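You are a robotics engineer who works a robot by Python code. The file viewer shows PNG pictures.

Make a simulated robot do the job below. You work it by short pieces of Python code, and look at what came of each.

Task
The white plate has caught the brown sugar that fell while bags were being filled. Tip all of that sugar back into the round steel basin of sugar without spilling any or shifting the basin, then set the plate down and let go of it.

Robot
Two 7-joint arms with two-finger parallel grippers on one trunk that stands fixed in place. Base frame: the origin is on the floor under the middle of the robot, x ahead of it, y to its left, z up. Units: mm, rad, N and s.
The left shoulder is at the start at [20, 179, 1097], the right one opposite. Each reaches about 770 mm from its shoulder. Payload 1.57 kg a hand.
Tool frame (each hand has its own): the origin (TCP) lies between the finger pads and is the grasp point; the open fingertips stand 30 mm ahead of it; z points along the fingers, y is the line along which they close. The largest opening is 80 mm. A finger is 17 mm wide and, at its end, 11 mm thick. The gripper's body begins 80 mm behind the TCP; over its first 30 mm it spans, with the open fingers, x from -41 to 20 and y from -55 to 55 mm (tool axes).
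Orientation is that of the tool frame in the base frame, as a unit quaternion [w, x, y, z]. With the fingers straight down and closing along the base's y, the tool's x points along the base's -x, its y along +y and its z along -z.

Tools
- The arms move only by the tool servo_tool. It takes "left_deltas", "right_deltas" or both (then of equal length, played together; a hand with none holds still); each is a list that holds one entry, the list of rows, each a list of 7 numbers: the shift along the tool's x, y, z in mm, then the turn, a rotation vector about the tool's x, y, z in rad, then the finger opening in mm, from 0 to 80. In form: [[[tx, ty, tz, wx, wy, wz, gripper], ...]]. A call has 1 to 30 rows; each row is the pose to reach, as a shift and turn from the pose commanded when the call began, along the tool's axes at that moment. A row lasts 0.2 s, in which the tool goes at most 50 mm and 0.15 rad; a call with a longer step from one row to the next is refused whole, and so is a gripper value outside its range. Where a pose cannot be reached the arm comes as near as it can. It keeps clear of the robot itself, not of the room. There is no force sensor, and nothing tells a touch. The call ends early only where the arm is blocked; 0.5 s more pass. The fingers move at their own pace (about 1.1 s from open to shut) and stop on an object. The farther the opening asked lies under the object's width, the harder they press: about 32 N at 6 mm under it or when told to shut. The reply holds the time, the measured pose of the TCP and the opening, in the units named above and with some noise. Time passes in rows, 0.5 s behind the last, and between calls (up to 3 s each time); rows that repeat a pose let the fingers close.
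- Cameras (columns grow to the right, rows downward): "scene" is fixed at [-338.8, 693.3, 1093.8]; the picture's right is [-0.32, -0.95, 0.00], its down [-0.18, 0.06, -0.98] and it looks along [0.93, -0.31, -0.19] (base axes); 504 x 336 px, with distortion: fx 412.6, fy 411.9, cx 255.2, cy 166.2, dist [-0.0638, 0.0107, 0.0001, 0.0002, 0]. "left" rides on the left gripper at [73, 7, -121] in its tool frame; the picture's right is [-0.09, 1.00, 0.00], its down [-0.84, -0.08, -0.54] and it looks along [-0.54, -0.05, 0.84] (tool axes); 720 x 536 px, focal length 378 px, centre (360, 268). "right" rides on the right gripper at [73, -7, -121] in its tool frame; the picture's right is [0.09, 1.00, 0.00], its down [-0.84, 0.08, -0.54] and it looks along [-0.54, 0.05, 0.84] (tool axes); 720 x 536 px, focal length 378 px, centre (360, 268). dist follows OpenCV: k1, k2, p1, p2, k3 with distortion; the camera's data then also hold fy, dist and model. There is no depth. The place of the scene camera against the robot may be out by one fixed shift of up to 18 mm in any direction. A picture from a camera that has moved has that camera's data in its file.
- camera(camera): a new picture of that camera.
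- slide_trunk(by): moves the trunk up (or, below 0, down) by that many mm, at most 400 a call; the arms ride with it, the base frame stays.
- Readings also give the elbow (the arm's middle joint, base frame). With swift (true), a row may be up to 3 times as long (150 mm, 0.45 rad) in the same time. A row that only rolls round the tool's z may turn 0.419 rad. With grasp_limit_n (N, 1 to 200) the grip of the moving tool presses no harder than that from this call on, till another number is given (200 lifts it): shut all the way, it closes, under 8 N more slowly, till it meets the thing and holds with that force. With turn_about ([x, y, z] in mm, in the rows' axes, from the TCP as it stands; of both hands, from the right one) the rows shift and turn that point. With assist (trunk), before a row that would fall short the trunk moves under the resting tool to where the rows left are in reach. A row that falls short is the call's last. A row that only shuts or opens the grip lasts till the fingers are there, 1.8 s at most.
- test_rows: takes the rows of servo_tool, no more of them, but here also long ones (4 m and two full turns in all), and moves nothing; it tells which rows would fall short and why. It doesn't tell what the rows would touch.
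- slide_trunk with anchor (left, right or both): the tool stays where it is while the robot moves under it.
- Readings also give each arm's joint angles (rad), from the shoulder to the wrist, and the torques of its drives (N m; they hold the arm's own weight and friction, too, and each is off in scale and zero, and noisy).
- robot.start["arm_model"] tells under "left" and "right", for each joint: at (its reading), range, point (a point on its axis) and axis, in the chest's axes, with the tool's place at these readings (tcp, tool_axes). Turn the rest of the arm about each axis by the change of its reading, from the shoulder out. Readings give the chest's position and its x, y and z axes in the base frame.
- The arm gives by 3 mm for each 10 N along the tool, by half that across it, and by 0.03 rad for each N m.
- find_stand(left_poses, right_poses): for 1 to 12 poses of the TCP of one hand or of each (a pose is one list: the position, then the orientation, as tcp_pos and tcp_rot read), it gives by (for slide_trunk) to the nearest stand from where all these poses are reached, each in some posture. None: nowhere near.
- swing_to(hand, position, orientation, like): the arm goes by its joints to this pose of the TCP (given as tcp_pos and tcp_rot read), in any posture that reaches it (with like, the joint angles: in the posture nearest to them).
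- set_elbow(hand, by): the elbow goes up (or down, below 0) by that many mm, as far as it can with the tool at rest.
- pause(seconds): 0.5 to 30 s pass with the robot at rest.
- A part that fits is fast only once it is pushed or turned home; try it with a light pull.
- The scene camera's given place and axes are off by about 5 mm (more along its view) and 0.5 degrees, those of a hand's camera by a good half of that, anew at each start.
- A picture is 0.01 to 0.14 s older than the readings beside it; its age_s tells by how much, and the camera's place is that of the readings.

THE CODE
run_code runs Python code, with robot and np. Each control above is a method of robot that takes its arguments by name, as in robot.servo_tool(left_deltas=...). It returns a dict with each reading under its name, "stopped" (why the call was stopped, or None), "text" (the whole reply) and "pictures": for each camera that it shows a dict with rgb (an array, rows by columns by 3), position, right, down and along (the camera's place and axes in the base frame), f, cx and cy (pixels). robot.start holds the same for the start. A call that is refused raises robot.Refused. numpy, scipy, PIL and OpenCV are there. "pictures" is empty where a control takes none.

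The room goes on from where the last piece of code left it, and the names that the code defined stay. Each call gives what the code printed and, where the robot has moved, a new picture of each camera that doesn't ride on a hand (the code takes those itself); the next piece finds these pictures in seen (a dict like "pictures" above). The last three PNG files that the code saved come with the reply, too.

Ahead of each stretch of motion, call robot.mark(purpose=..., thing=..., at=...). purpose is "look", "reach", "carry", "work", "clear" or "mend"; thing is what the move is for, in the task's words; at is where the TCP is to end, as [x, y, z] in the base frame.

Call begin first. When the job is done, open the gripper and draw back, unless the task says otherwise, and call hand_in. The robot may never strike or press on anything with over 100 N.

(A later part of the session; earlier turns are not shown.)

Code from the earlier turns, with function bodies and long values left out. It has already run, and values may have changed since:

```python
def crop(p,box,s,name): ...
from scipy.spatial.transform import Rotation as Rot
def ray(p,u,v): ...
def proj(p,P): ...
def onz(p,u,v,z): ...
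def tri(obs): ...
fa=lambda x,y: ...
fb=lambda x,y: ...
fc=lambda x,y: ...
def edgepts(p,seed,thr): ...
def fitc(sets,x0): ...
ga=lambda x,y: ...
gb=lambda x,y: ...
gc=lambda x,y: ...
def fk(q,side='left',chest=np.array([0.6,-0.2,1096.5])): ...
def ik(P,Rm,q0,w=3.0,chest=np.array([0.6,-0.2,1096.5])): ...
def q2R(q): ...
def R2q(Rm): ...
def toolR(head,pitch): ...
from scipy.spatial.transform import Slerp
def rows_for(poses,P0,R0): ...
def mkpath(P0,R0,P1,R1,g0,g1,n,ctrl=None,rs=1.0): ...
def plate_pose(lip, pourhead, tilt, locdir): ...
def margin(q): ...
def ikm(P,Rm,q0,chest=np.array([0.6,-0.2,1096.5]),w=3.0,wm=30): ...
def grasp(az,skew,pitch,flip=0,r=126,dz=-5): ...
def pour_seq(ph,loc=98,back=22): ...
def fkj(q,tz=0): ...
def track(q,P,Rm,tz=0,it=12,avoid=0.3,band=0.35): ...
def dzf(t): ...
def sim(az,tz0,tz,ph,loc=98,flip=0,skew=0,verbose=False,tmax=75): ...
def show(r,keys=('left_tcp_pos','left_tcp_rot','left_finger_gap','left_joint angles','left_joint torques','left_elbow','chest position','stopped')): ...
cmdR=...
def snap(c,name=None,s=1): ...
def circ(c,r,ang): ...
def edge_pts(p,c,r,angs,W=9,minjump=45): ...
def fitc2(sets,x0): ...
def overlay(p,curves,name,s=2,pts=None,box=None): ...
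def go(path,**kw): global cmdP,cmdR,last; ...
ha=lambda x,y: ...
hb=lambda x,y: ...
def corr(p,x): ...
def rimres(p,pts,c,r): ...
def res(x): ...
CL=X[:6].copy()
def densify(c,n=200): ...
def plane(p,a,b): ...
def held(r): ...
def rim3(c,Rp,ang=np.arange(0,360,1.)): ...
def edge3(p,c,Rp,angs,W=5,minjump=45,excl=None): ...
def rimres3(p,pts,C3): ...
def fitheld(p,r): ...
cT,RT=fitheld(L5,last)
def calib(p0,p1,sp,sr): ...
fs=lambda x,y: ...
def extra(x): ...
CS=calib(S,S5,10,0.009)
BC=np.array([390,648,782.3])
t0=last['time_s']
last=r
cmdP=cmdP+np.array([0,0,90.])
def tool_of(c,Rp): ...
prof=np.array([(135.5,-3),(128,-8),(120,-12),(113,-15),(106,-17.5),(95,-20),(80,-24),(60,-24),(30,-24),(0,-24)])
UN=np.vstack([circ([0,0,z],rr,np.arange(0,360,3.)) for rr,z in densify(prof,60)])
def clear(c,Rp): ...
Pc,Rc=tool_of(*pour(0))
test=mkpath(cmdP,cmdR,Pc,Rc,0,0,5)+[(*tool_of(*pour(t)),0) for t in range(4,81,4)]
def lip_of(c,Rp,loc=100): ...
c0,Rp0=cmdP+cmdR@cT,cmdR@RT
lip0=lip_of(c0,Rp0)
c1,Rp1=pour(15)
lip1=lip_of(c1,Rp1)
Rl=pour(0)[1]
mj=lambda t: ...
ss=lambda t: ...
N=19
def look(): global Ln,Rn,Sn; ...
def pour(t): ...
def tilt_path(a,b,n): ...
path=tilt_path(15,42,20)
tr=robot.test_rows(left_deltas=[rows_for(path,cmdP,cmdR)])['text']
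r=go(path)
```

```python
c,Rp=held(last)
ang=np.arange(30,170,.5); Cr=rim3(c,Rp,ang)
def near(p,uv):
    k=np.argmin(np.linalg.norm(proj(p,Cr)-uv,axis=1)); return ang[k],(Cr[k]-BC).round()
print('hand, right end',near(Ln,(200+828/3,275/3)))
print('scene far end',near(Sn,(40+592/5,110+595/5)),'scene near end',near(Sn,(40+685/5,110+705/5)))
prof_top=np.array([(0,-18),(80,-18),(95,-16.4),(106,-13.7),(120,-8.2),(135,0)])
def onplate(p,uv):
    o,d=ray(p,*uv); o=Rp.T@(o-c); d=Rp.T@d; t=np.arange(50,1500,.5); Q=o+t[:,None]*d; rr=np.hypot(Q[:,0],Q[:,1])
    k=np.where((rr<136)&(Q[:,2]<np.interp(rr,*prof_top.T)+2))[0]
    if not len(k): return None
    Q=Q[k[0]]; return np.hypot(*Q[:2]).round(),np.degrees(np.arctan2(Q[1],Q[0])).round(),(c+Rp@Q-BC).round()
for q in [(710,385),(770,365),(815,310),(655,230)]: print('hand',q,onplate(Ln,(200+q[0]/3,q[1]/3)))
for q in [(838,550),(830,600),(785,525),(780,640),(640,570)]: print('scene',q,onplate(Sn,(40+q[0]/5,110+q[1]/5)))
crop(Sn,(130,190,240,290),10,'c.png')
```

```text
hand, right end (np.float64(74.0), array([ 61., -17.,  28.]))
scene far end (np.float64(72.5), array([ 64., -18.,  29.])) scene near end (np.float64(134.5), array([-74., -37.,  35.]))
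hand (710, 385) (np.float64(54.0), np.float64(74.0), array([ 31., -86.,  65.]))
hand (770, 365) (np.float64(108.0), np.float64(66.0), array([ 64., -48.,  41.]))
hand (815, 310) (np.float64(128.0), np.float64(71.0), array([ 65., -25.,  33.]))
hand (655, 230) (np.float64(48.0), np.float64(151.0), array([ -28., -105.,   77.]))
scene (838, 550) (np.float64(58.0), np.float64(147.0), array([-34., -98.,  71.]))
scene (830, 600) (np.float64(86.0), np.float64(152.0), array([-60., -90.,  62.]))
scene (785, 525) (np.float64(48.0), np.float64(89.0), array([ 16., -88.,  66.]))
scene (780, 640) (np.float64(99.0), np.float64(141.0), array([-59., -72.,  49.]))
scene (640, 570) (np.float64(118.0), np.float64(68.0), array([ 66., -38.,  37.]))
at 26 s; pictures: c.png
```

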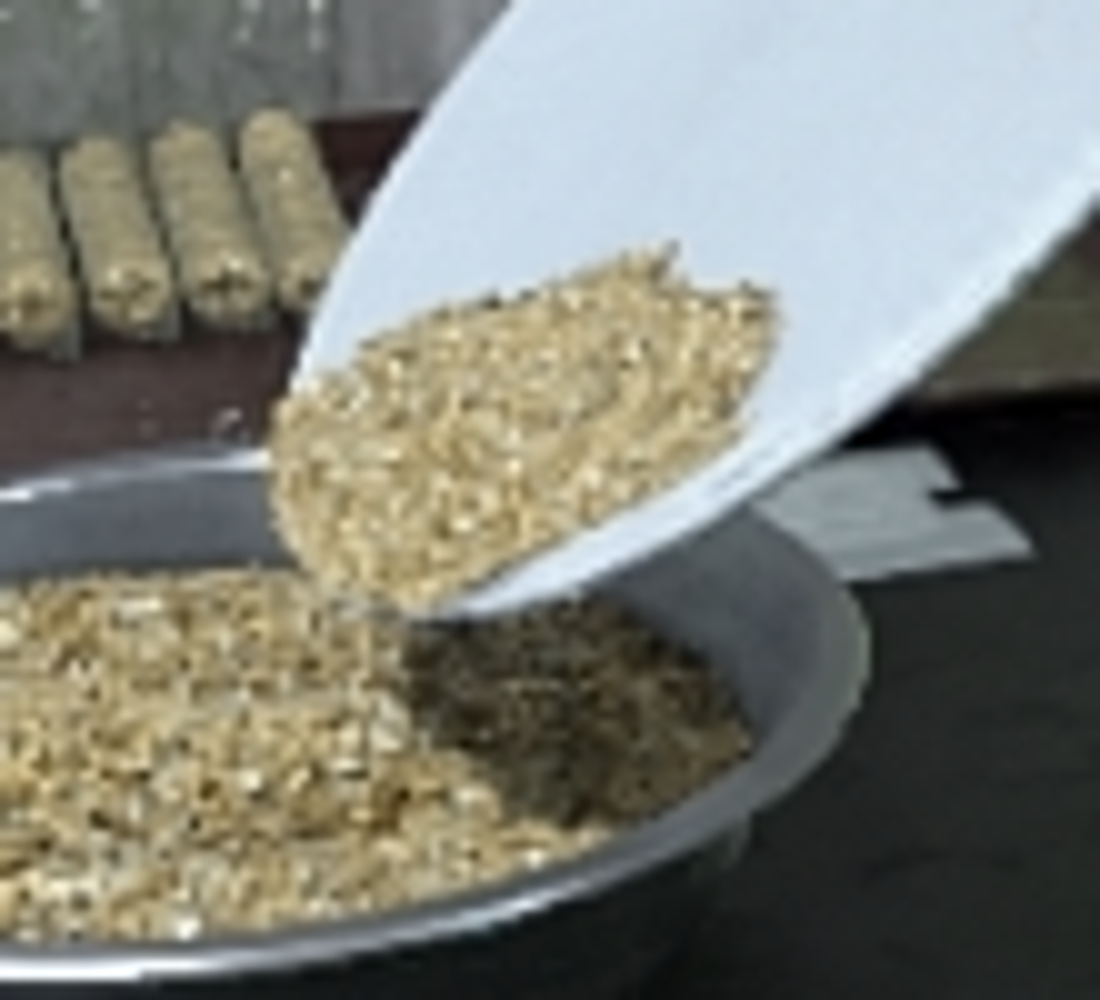

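```python
def pour(t):
    loc=np.interp(t,[0,60,78],[100,100,94]); ph=np.interp(t,[0,60,78],[95,95,93])
    z=np.interp(t,[0,10,20,30,40,50,62,78],[826,817,809,803,801,801,804,808])
    back=np.interp(t,[0,15,30,42,47,78],[24,23.25,15,14.2,9,9]); h=np.radians(ph)
    dx=np.interp(t,[42,47],[0,3])
    return plate_pose(np.array([BC[0]+dx-back*np.cos(h),BC[1]-back*np.sin(h),z]),ph,t,loc)
path=tilt_path(42,62,21)
tr=robot.test_rows(left_deltas=[rows_for(path,cmdP,cmdR)])['text']; print(tr)
assert 'every row' in tr
robot.mark(purpose='work',thing='brown sugar on the white plate',at=path[-1][0].round().tolist())
r=go(path); look()
```

```text
[(39, 14), (40, 14), (42, 14), (44, 16), (46, 17), (48, 18)]
every row is in reach
t 30.9 pos [ 338.   515.9 1012.8] err [ 0.3 -1.5  0.3] [-0.001  0.001 -0.002] gap 5.0 
 q [-0.302, 0.892, 0.668, 1.784, 0.993, -1.419, -0.412] tau [5.59, 10.76, 7.23, 5.14, -0.13, 1.33, -0.17] elbow [-8.4, 419.0, 1116.3] chest [1.2, 0.6, 1285.0]
at 31 s; pictures: scene, a.png, c.png, b.png
```

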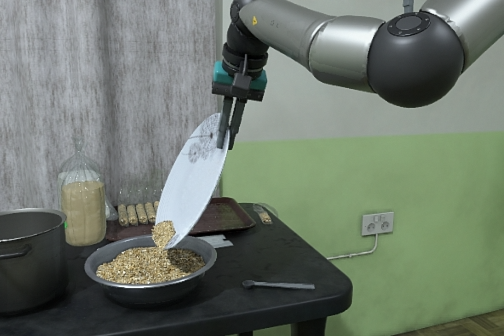

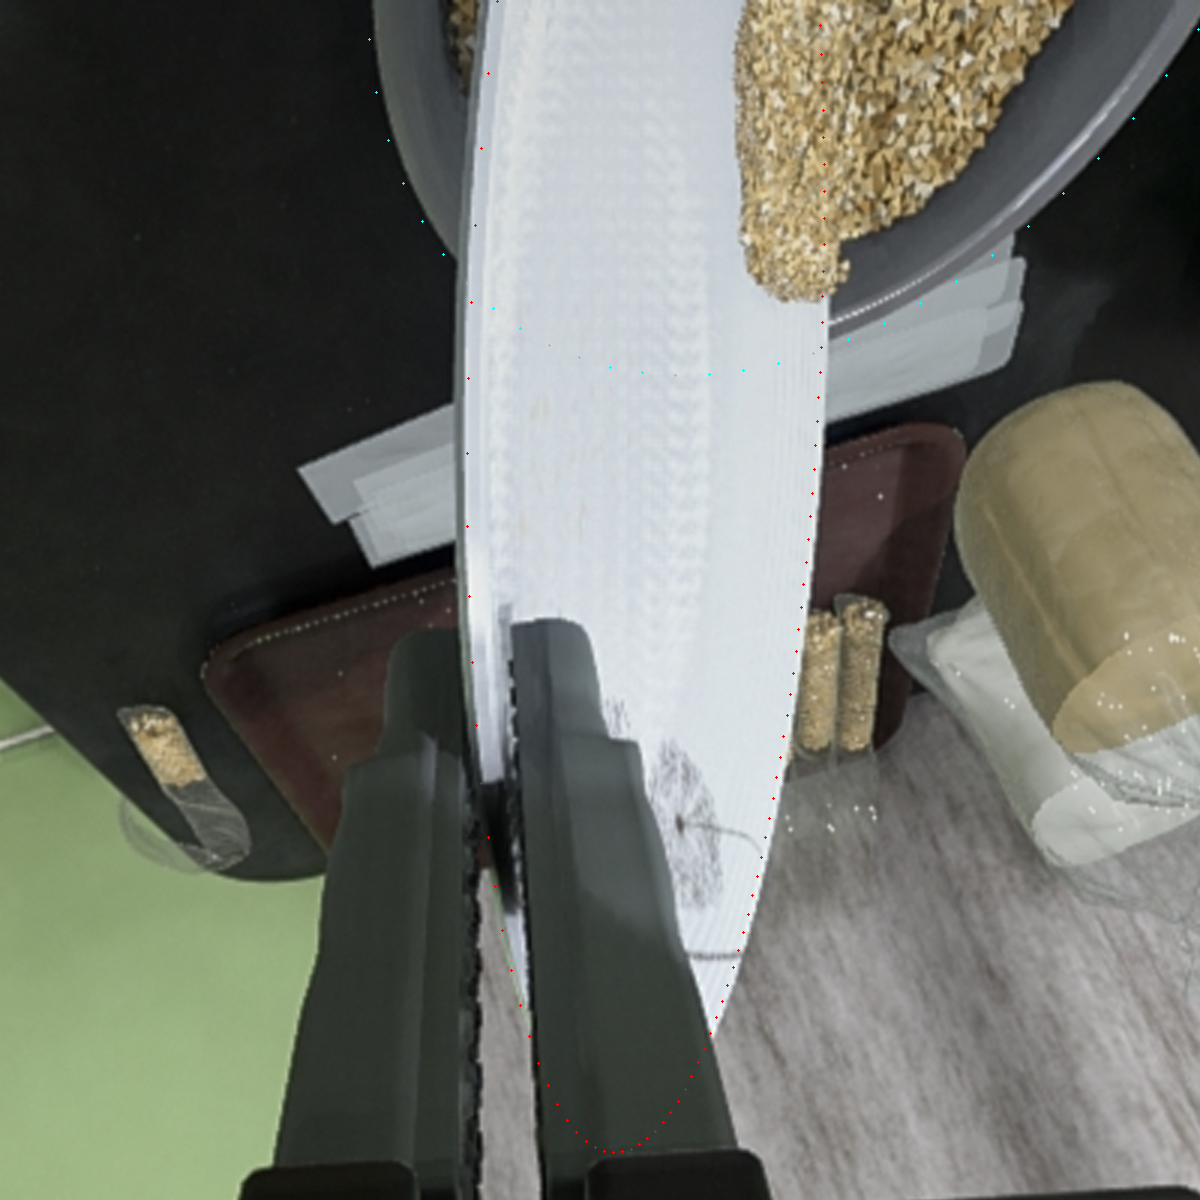

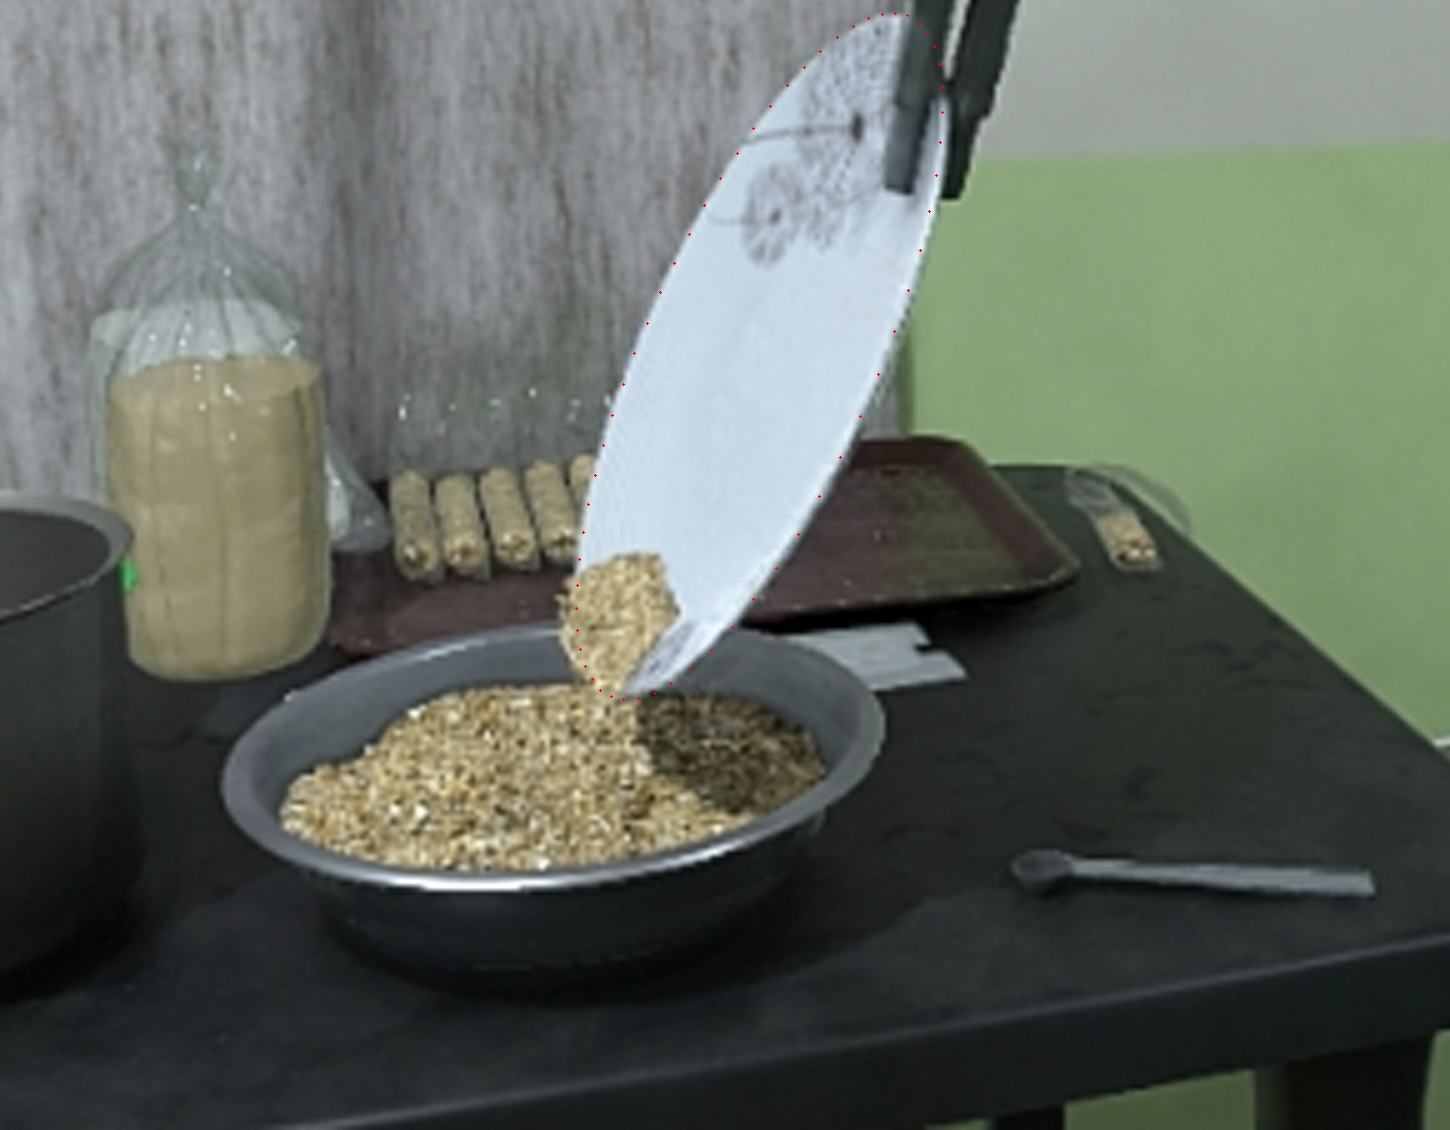

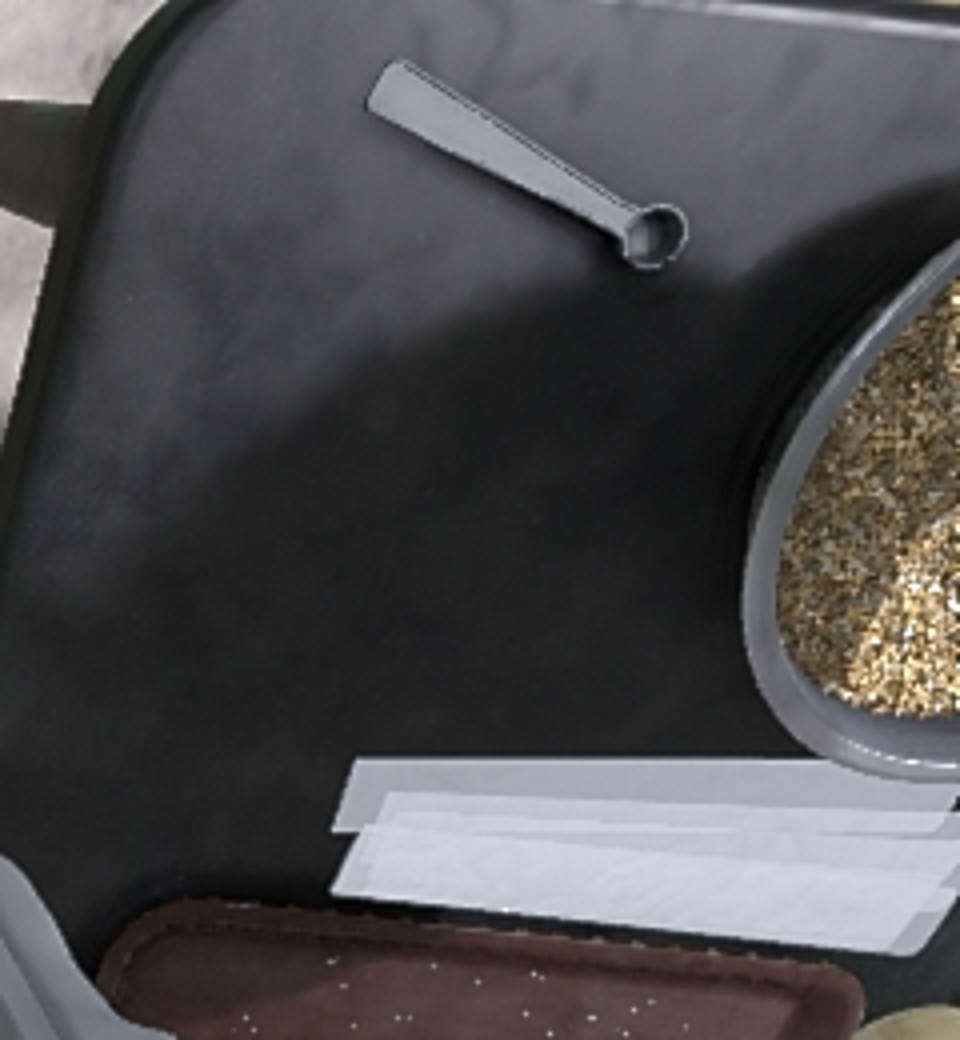

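```python
def pour(t):
    loc=np.interp(t,[0,60,62,80],[100,100,99.33,96]); ph=np.interp(t,[0,60,62,80,110],[95,95,94.8,94,94])
    z=np.interp(t,[0,10,20,30,40,50,62,80,110],[826,817,809,803,801,801,804,805,807])
    back=np.interp(t,[0,15,30,42,47,78,110],[24,23.25,15,14.2,9,9,6]); h=np.radians(ph)
    dx=np.interp(t,[42,47,62,70],[0,3,3,0])
    return plate_pose(np.array([BC[0]+dx-back*np.cos(h),BC[1]-back*np.sin(h),z]),ph,t,loc)
print(robot.test_rows(left_deltas=[rows_for(tilt_path(62,110,24),cmdP,cmdR)])['text'])
path=tilt_path(62,84,21)
tr=robot.test_rows(left_deltas=[rows_for(path,cmdP,cmdR)])['text']; print(tr)
assert 'every row' in tr
robot.mark(purpose='work',thing='brown sugar on the white plate',at=path[-1][0].round().tolist())
r=go(path); look()
```

```text
[(48, 18), (52, 19), (54, 19), (55, 20), (56, 21), (57, 22)]
left hand would fall short: row 14, 15, 16, 17, 18, 19, 20, 21, 22, 23, 24 (row 14: the arm is stretched; short by 6.0 mm and 0.017 rad; no clear posture reaches the last pose from here; with assist the robot looks for a place from which the rows are in reach)
[(48, 18), (50, 18), (52, 19), (53, 19), (54, 19), (54, 20)]
every row is in reach
t 36.5 pos [ 330.4  604.9 1046.3] err [-2.6 -0.2  0.4] [-0.001  0.002 -0.003] gap 4.9 
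 q [0.164, 1.183, 0.428, 0.908, 1.417, -1.587, -0.81] tau [8.04, 15.04, 5.62, 4.23, 1.19, 0.62, -0.24] elbow [63.7, 453.1, 1191.7] chest [1.1, 0.5, 1285.0]
at 37 s; pictures: scene, a.png, c.png, b.png
```

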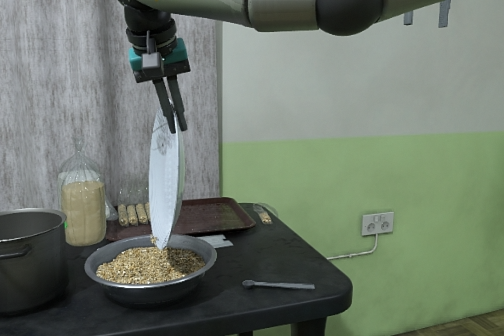

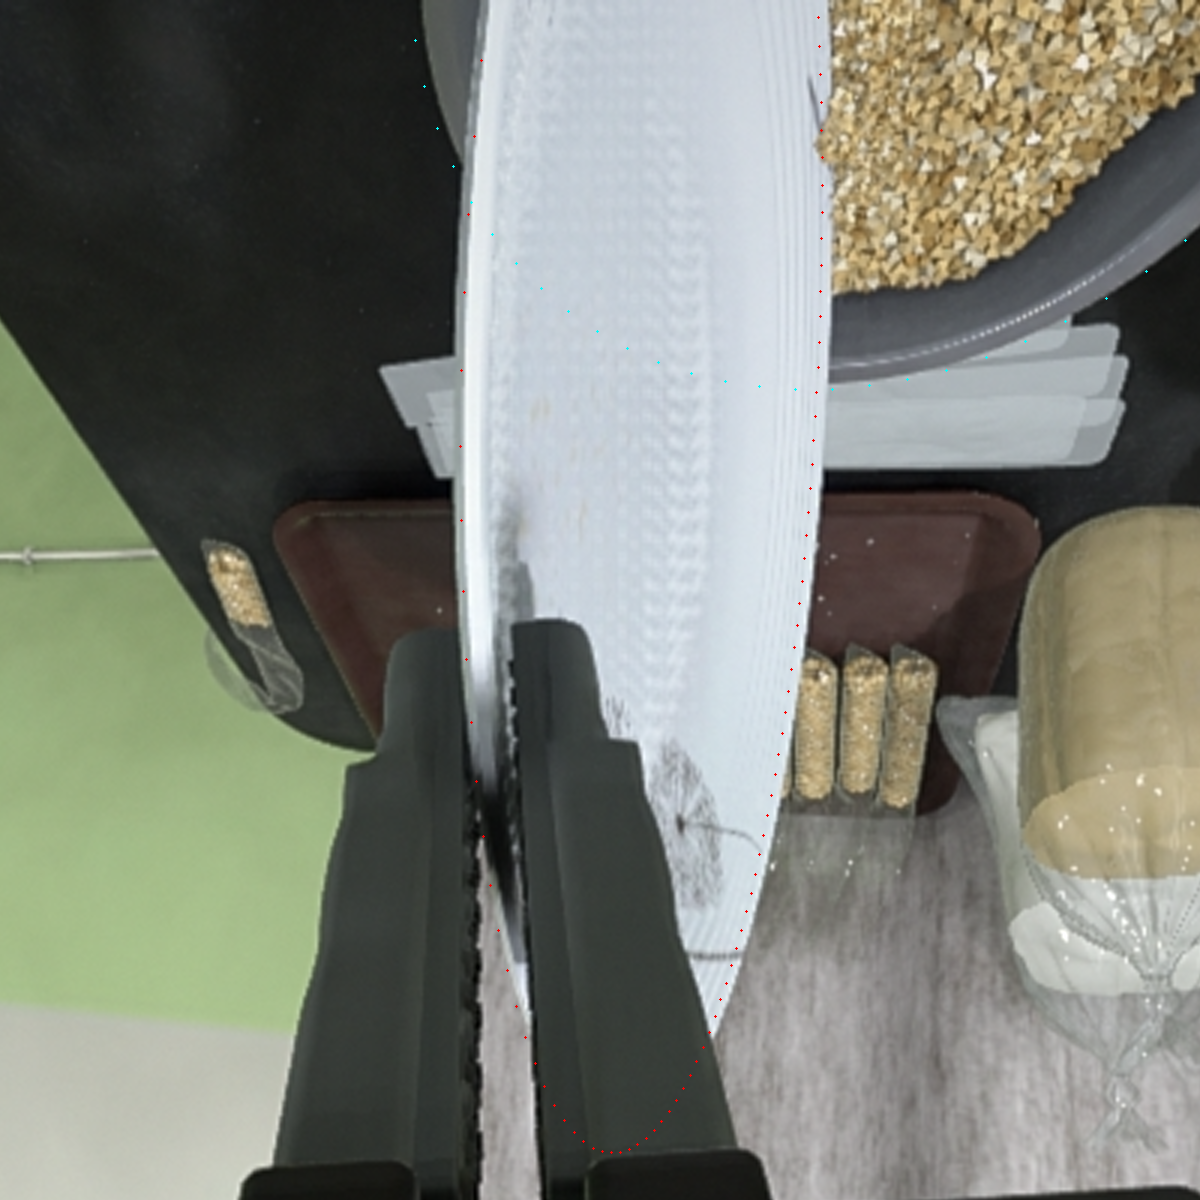

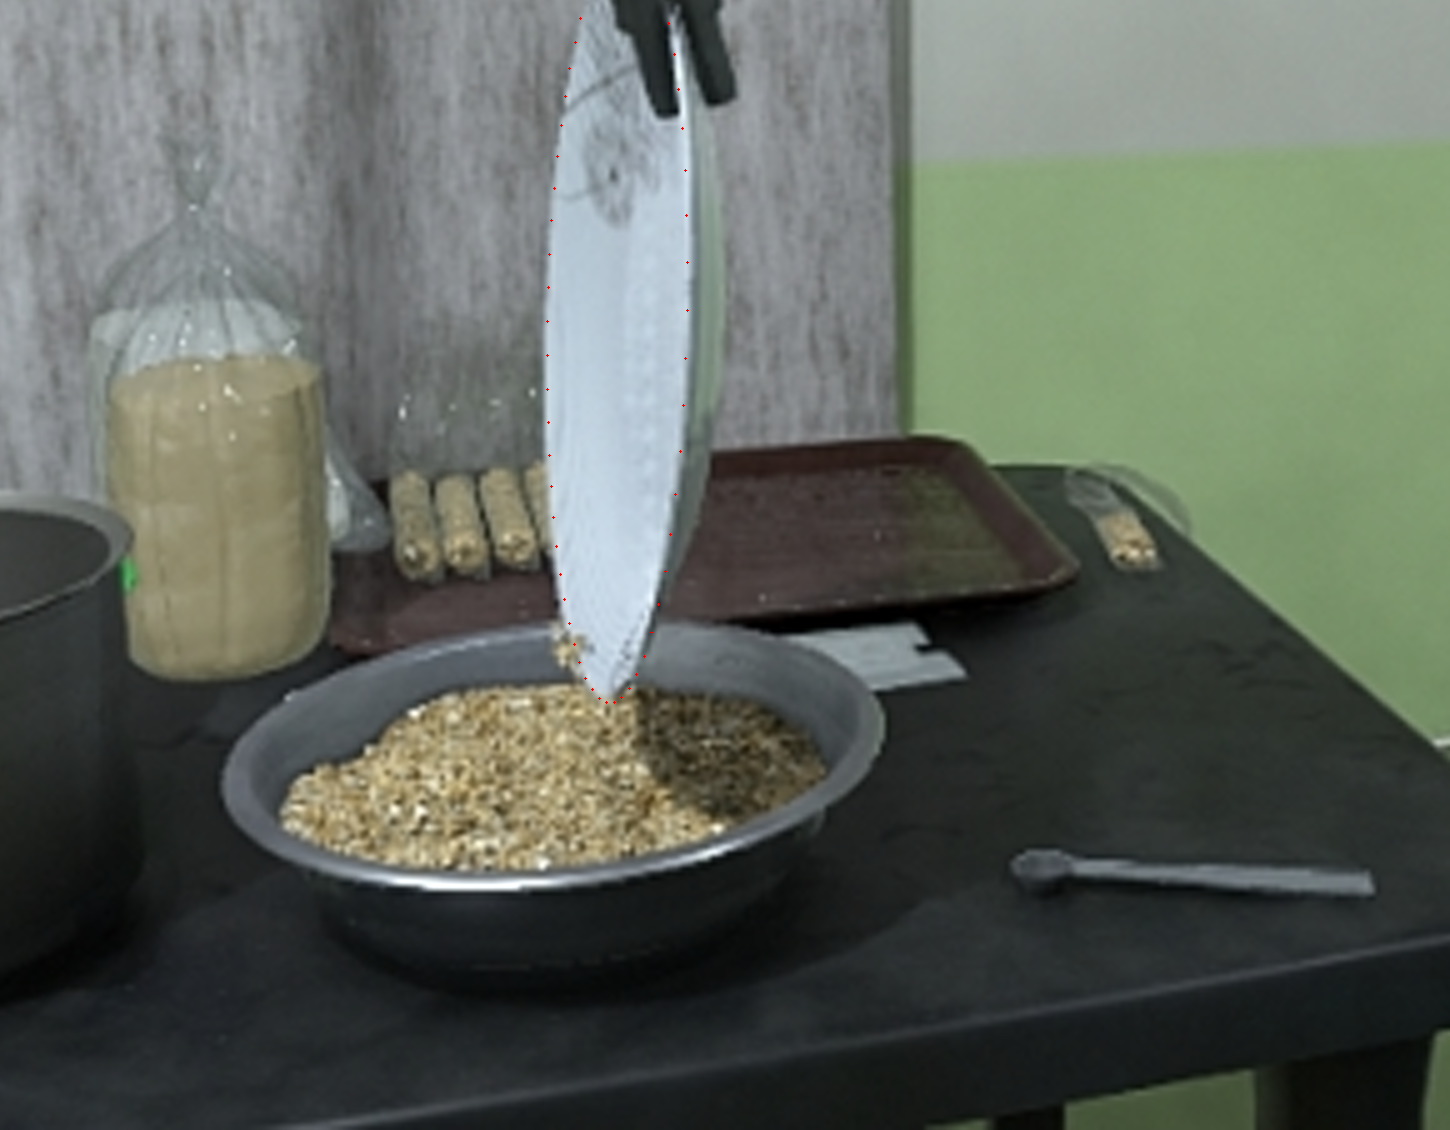

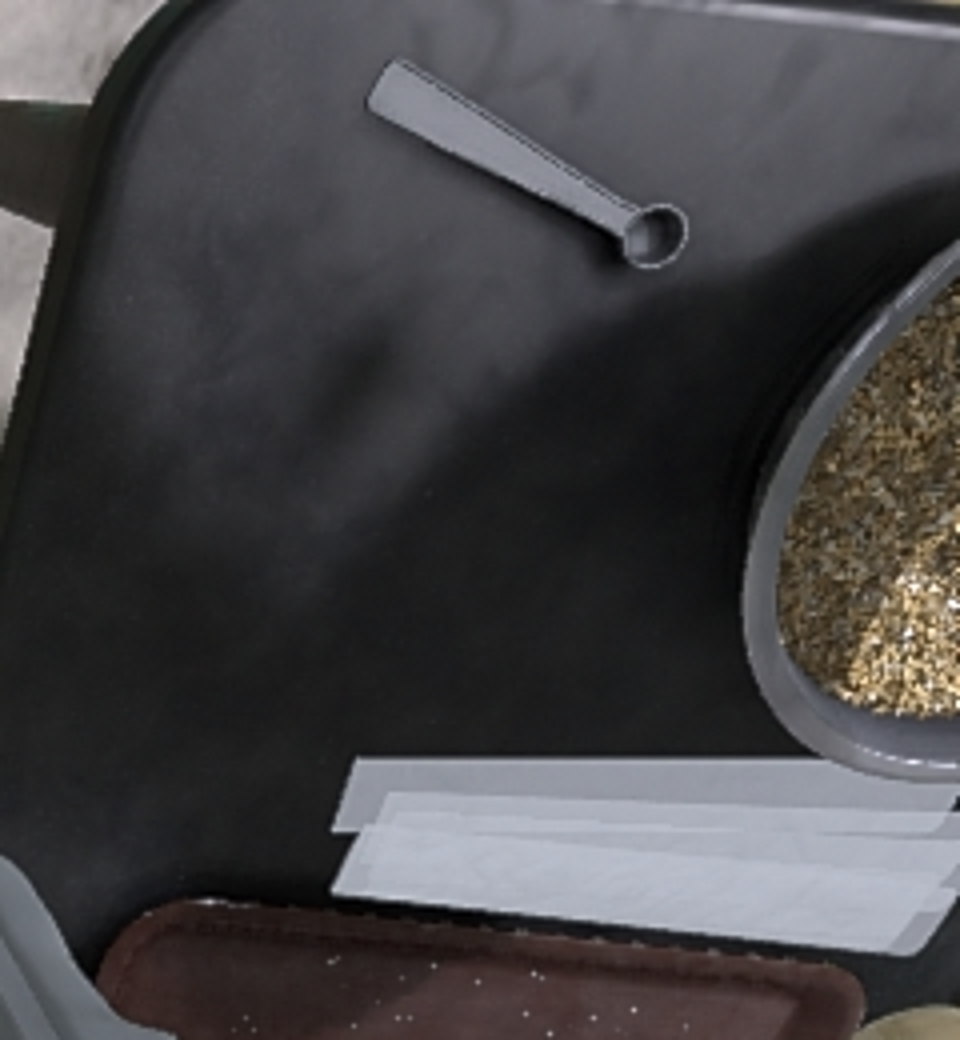

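```python
Sn=corr(snap('scene'),CS); Ln=corr(snap('left'),CL)
crop(Sn,(130,205,200,275),14,'c.png'); crop(Ln,(430,0,530,110),9,'a.png')
c,Rp=held(last); Cr=rim3(c,Rp,ang); print('clump',near(Sn,(40+568/5,110+648/5)),near(Ln,(200+825/3,150/3)))
def pose2(t,back,z,loc,ph,dx=0):
    h=np.radians(ph); return plate_pose(np.array([BC[0]+dx-back*np.cos(h),BC[1]-back*np.sin(h),z]),ph,t,loc)
qn=np.array(last['left_joint angles'])
for t,back,loc,ph,dx in [(95,40,96,94,0),(100,50,96,94,-10),(100,50,100,100,-15),(100,45,100,110,-15),(105,50,100,115,-15),(100,45,90,105,-10),(100,45,90,120,-10)]:
    cc=pose2(t,back,808,loc,ph,dx); P,Rm=tool_of(*cc)
    q=qn.copy()
    for a,b,_ in mkpath(cmdP,cmdR,P,Rm,0,0,6): q,e=track(q,a,b,188)
    W=P-210*Rm[:,2]
    print(t,back,loc,ph,clear(*cc),'reach',np.linalg.norm(W-[21,180,1285]).round(),q.round(2),round(e,1))
W=cmdP-210*cmdR[:,2]; print('now',np.linalg.norm(W-[21,180,1285]))
```

```text
clump (np.float64(85.5), array([22., -7., 24.])) (np.float64(87.5), array([17., -7., 24.]))
95 40 96 94 (52, 26) reach 572.0 [ 0.86  1.21 -0.05  0.32  1.36 -1.72 -1.07] 12.1
100 50 96 94 (45, 29) reach 592.0 [ 0.81  1.23 -0.04  0.31  1.44 -1.79 -1.07] 34.3
100 50 100 100 (43, 28) reach 563.0 [ 0.79  1.22  0.12  0.2   1.38 -1.69 -1.1 ] 1.0
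100 45 100 110 (46, 27) reach 534.0 [ 0.03  1.11  0.72  0.84  1.5  -1.57 -0.65] 0.0
105 50 100 115 (45, 28) reach 540.0 [ 0.04  1.1   0.75  0.76  1.52 -1.56 -0.63] 0.0
100 45 90 105 (47, 27) reach 580.0 [ 0.95  1.2  -0.07  0.27  1.29 -1.74 -0.88] 23.6
100 45 90 120 (48, 26) reach 539.0 [ 0.26  1.17  0.44  0.78  1.44 -1.56 -0.4 ] 0.0
now 528.2969074418985
at 37 s; pictures: c.png, a.png
```

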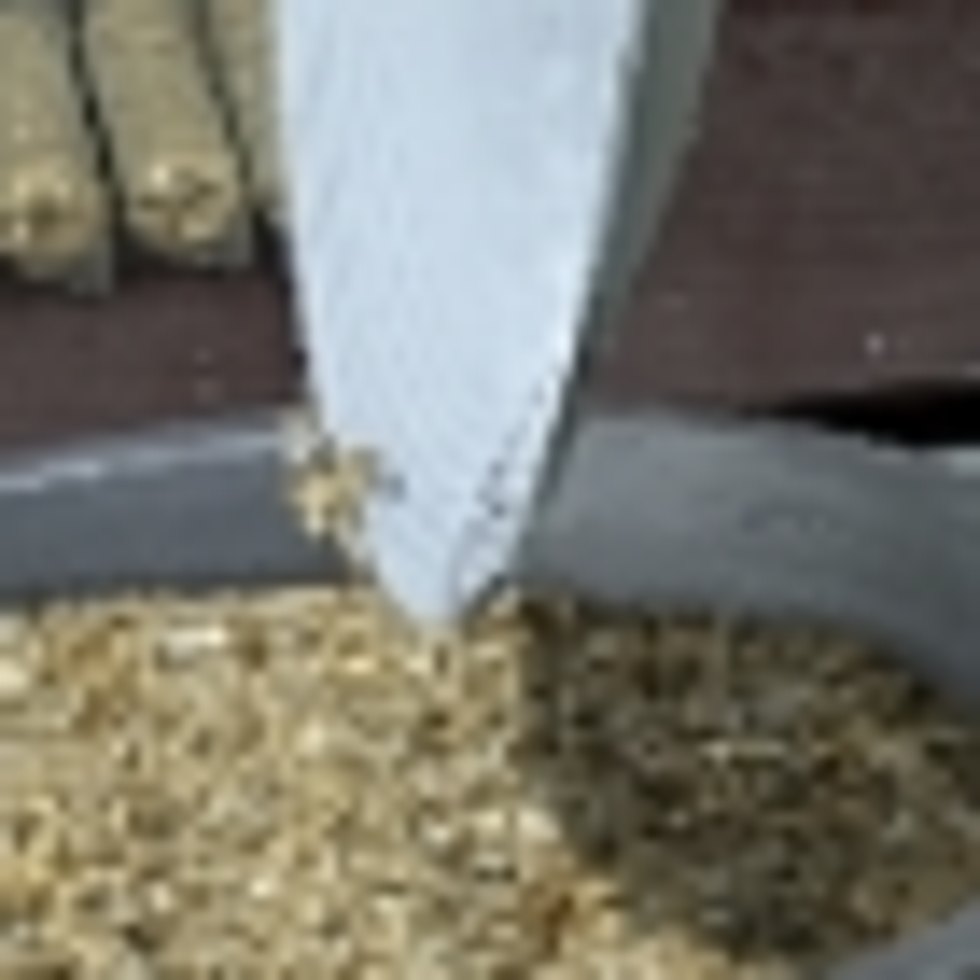

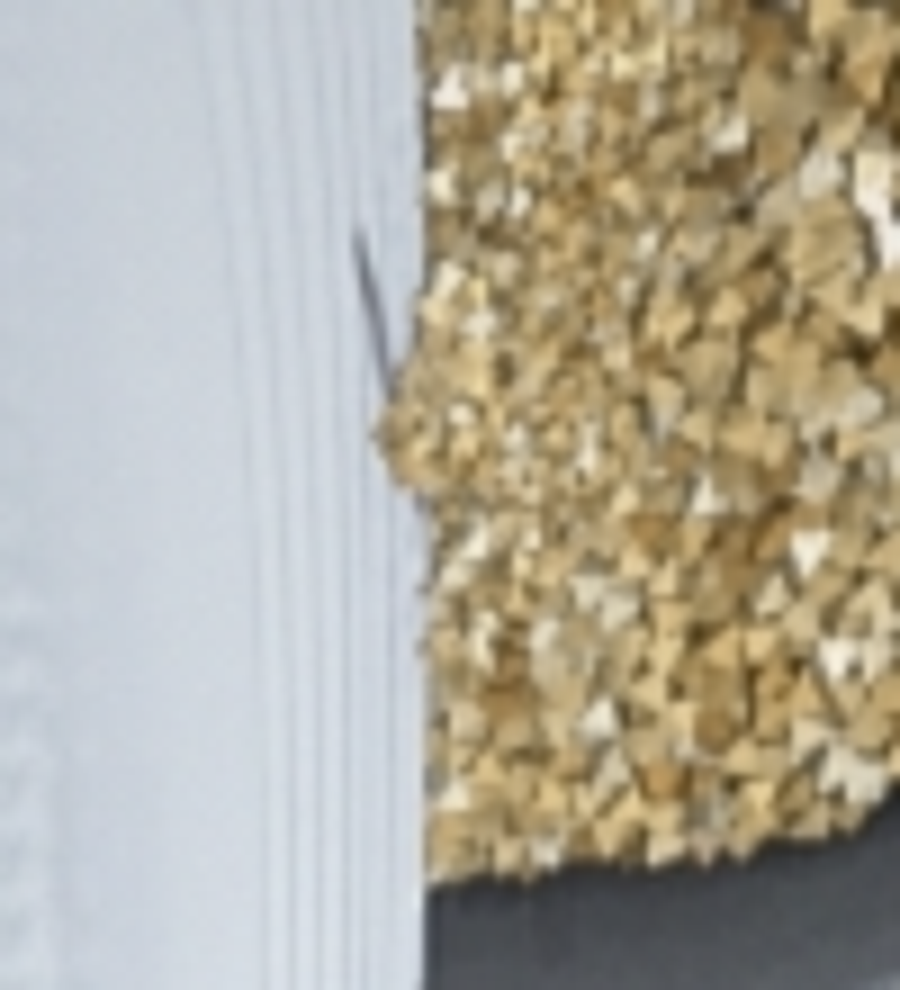

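```python
def pour_b(s):
    return pose2(84+(103-84)*s, 8.4+(38-8.4)*s, 805.3+2*s, 96+2*s, 94+(115-94)*s, dx=-15*s)
path=[(*tool_of(*pour_b(ss(i/13))),0) for i in range(1,14)]
print([clear(*pour_b(s)) for s in (0,.5,1)], [(lip_of(*pour_b(s),86)-BC).round() for s in (0,.5,1)])
tr=robot.test_rows(left_deltas=[rows_for(path,cmdP,cmdR)])['text']; print(tr)
assert 'every row' in tr
robot.mark(purpose='work',thing='brown sugar on the white plate',at=path[-1][0].round().tolist())
r=go(path); look(); crop(Sn,(120,195,210,285),12,'b.png')
```

```text
[(55, 20), (51, 22), (47, 25)] [array([24., -7., 25.]), array([ 23., -16.,  26.]), array([ 26., -22.,  28.])]
every row is in reach
t 39.5 pos [ 311.9  631.7 1042.1] err [-0.8  0.5 -0.5] [ 0.002  0.004 -0.003] gap 4.9 
 q [0.11, 1.145, 0.656, 0.702, 1.506, -1.566, -0.637] tau [5.76, 14.97, 5.08, 5.56, 1.78, 0.39, -0.17] elbow [55.3, 451.6, 1183.4] chest [1.1, 0.6, 1285.0]
at 40 s; pictures: scene, a.png, c.png, b.png
```

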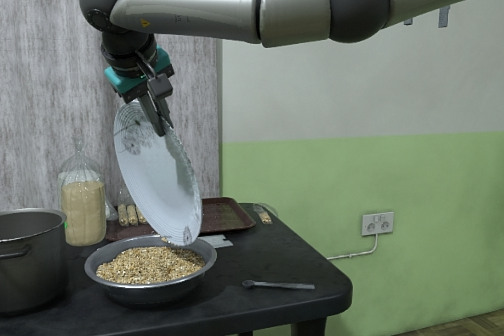

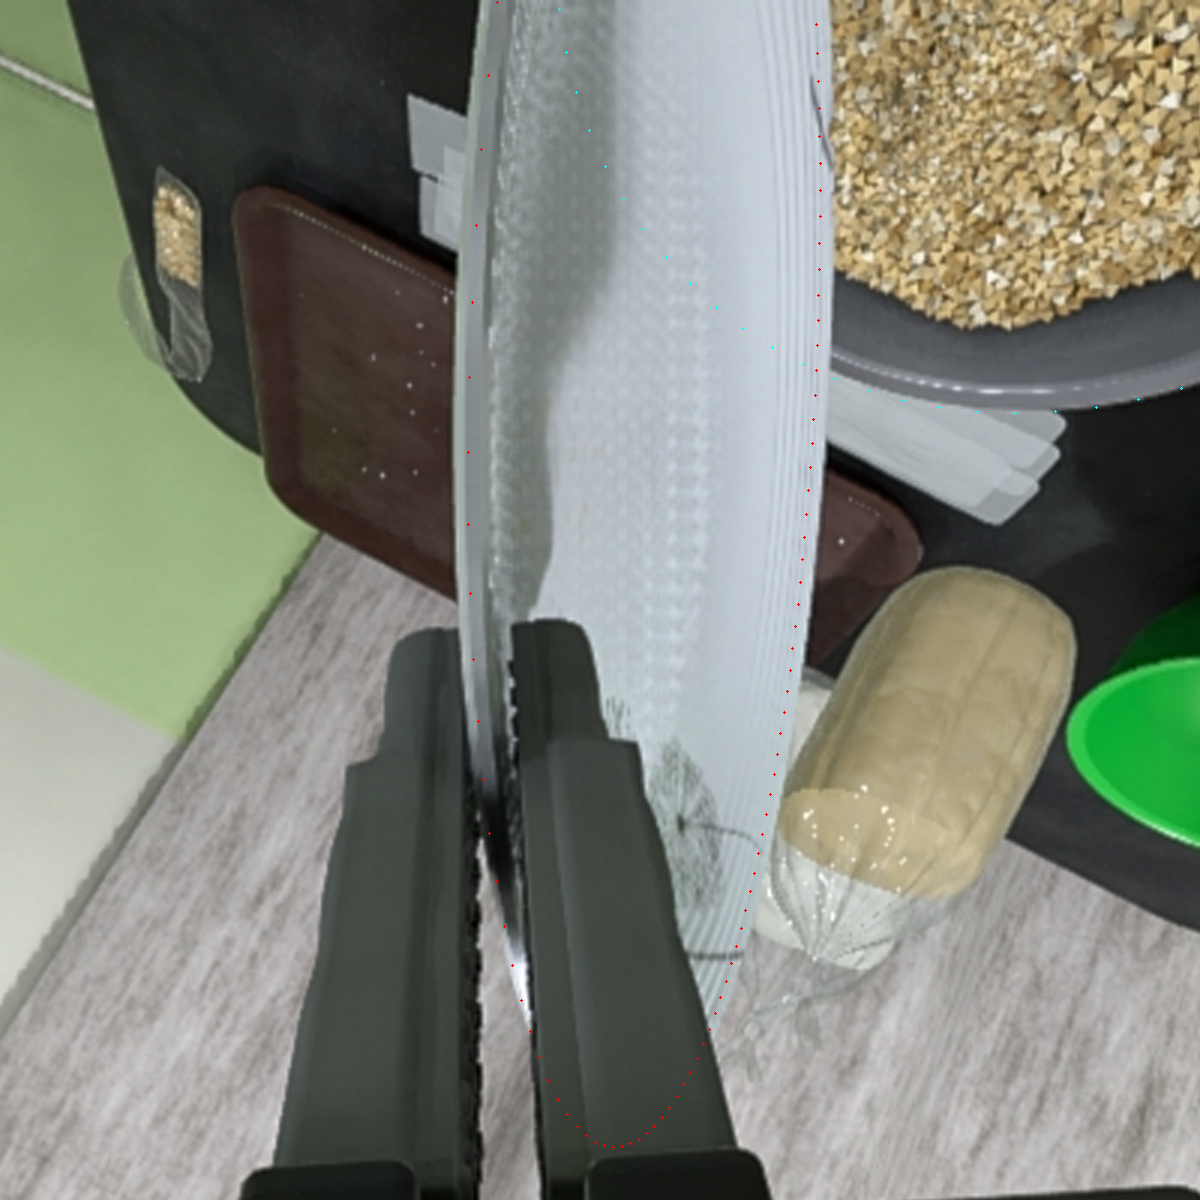

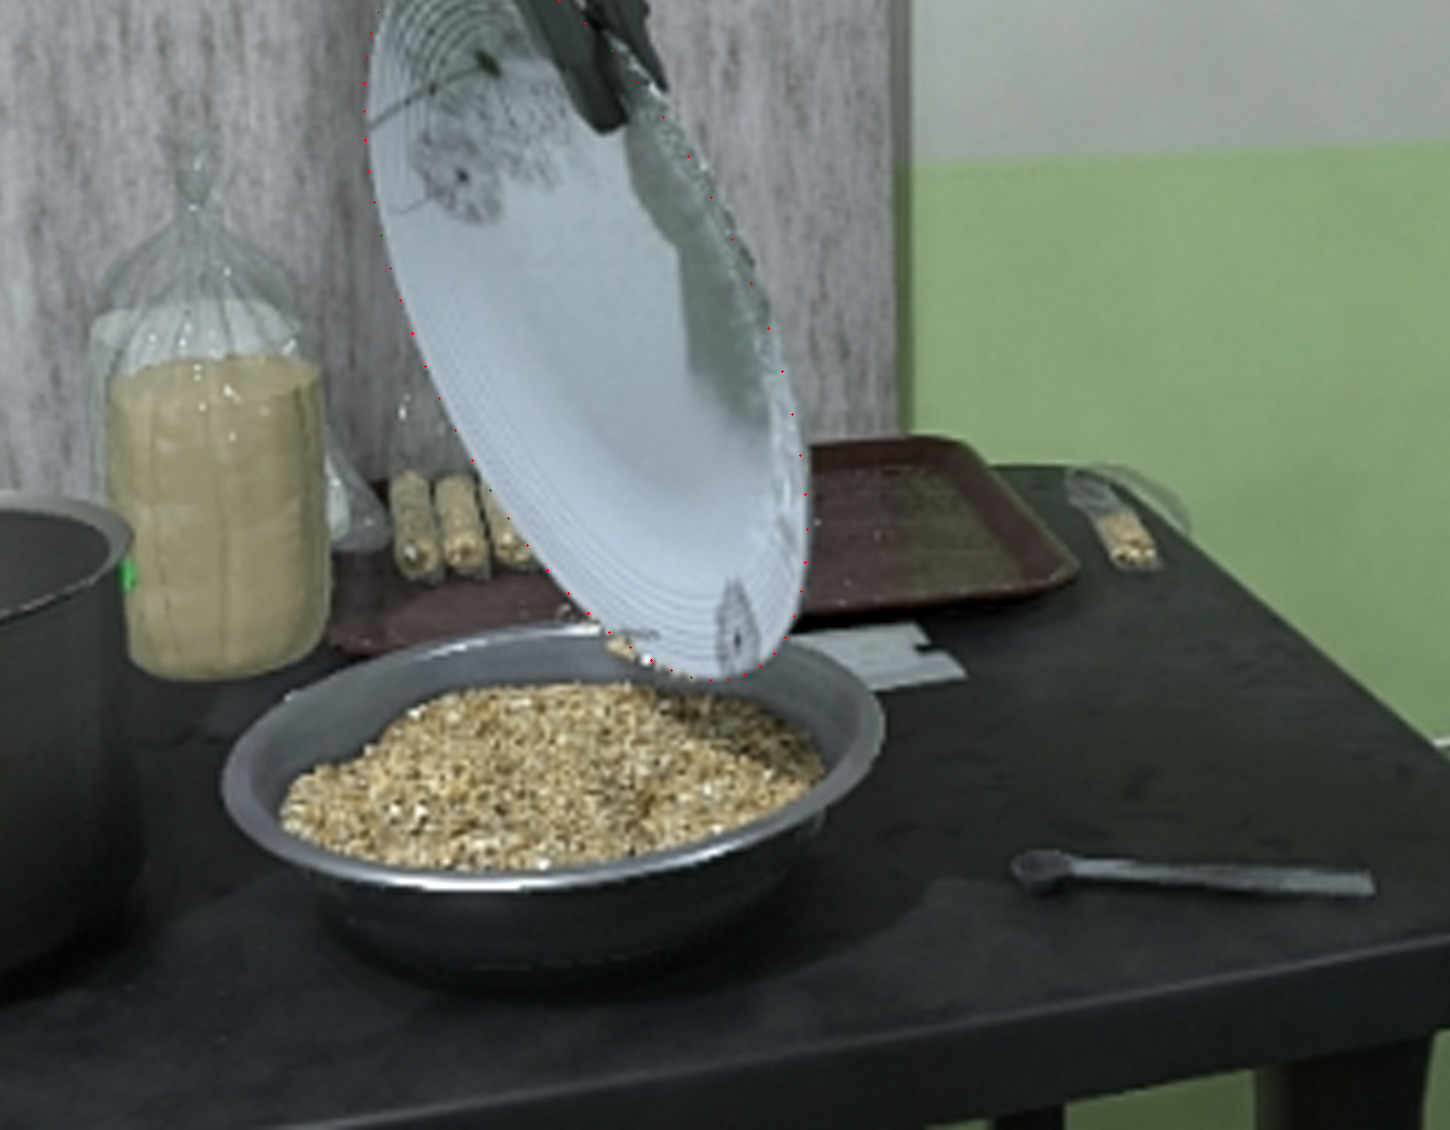

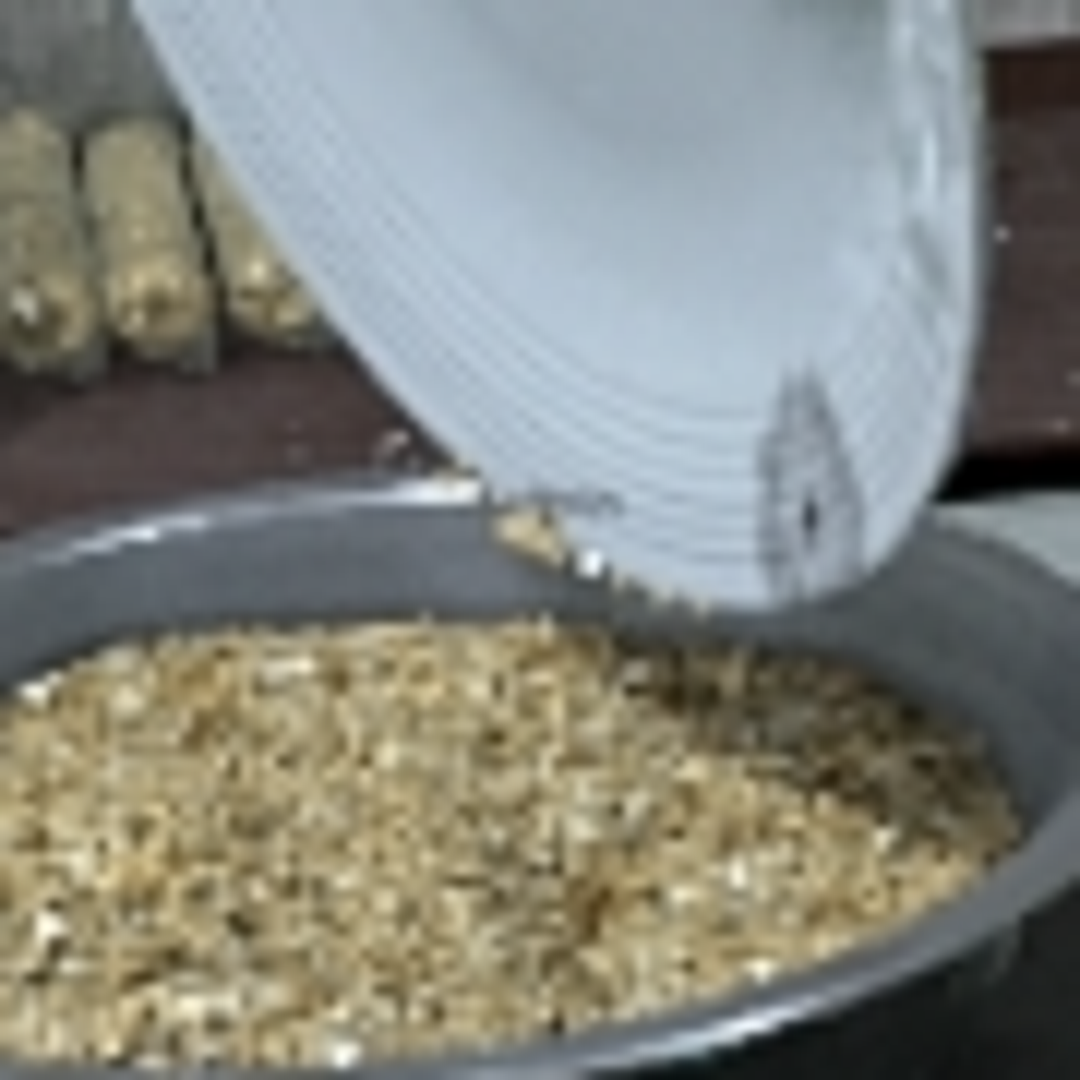

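```python
ims=[robot.camera(camera='scene') for _ in range(4)]
print([i['time_s'] for i in ims])
avg=dict(Sn); avg['rgb']=np.mean([i['pictures']['scene']['rgb'] for i in ims],0).astype(np.uint8)
crop(avg,(145,220,205,260),18,'c.png')
Ln=corr(snap('left'),CL); crop(Ln,(430,0,530,110),9,'a.png')
cT2,RT2=fitheld(Ln,last)
```

```text
Traceback (most recent call last):
  File "code31", line 3, in <module>
    print([i['time_s'] for i in ims])
           ~^^^^^^^^^^
KeyError: 'time_s'
at 40 s; pictures: none, as the robot has not moved
```

```python
avg=dict(Sn); avg['rgb']=np.mean([i['pictures']['scene']['rgb'] for i in ims],0).astype(np.uint8)
crop(avg,(145,220,205,260),18,'c.png')
Ln=corr(snap('left'),CL); crop(Ln,(430,0,530,110),9,'a.png')
cT2,RT2=fitheld(Ln,last)
```

```text
held fit [ 0.  -0.6 -0.1] [-1.   0.6 -0.9] 58 0.33
at 40 s; pictures: c.png, a.png
```

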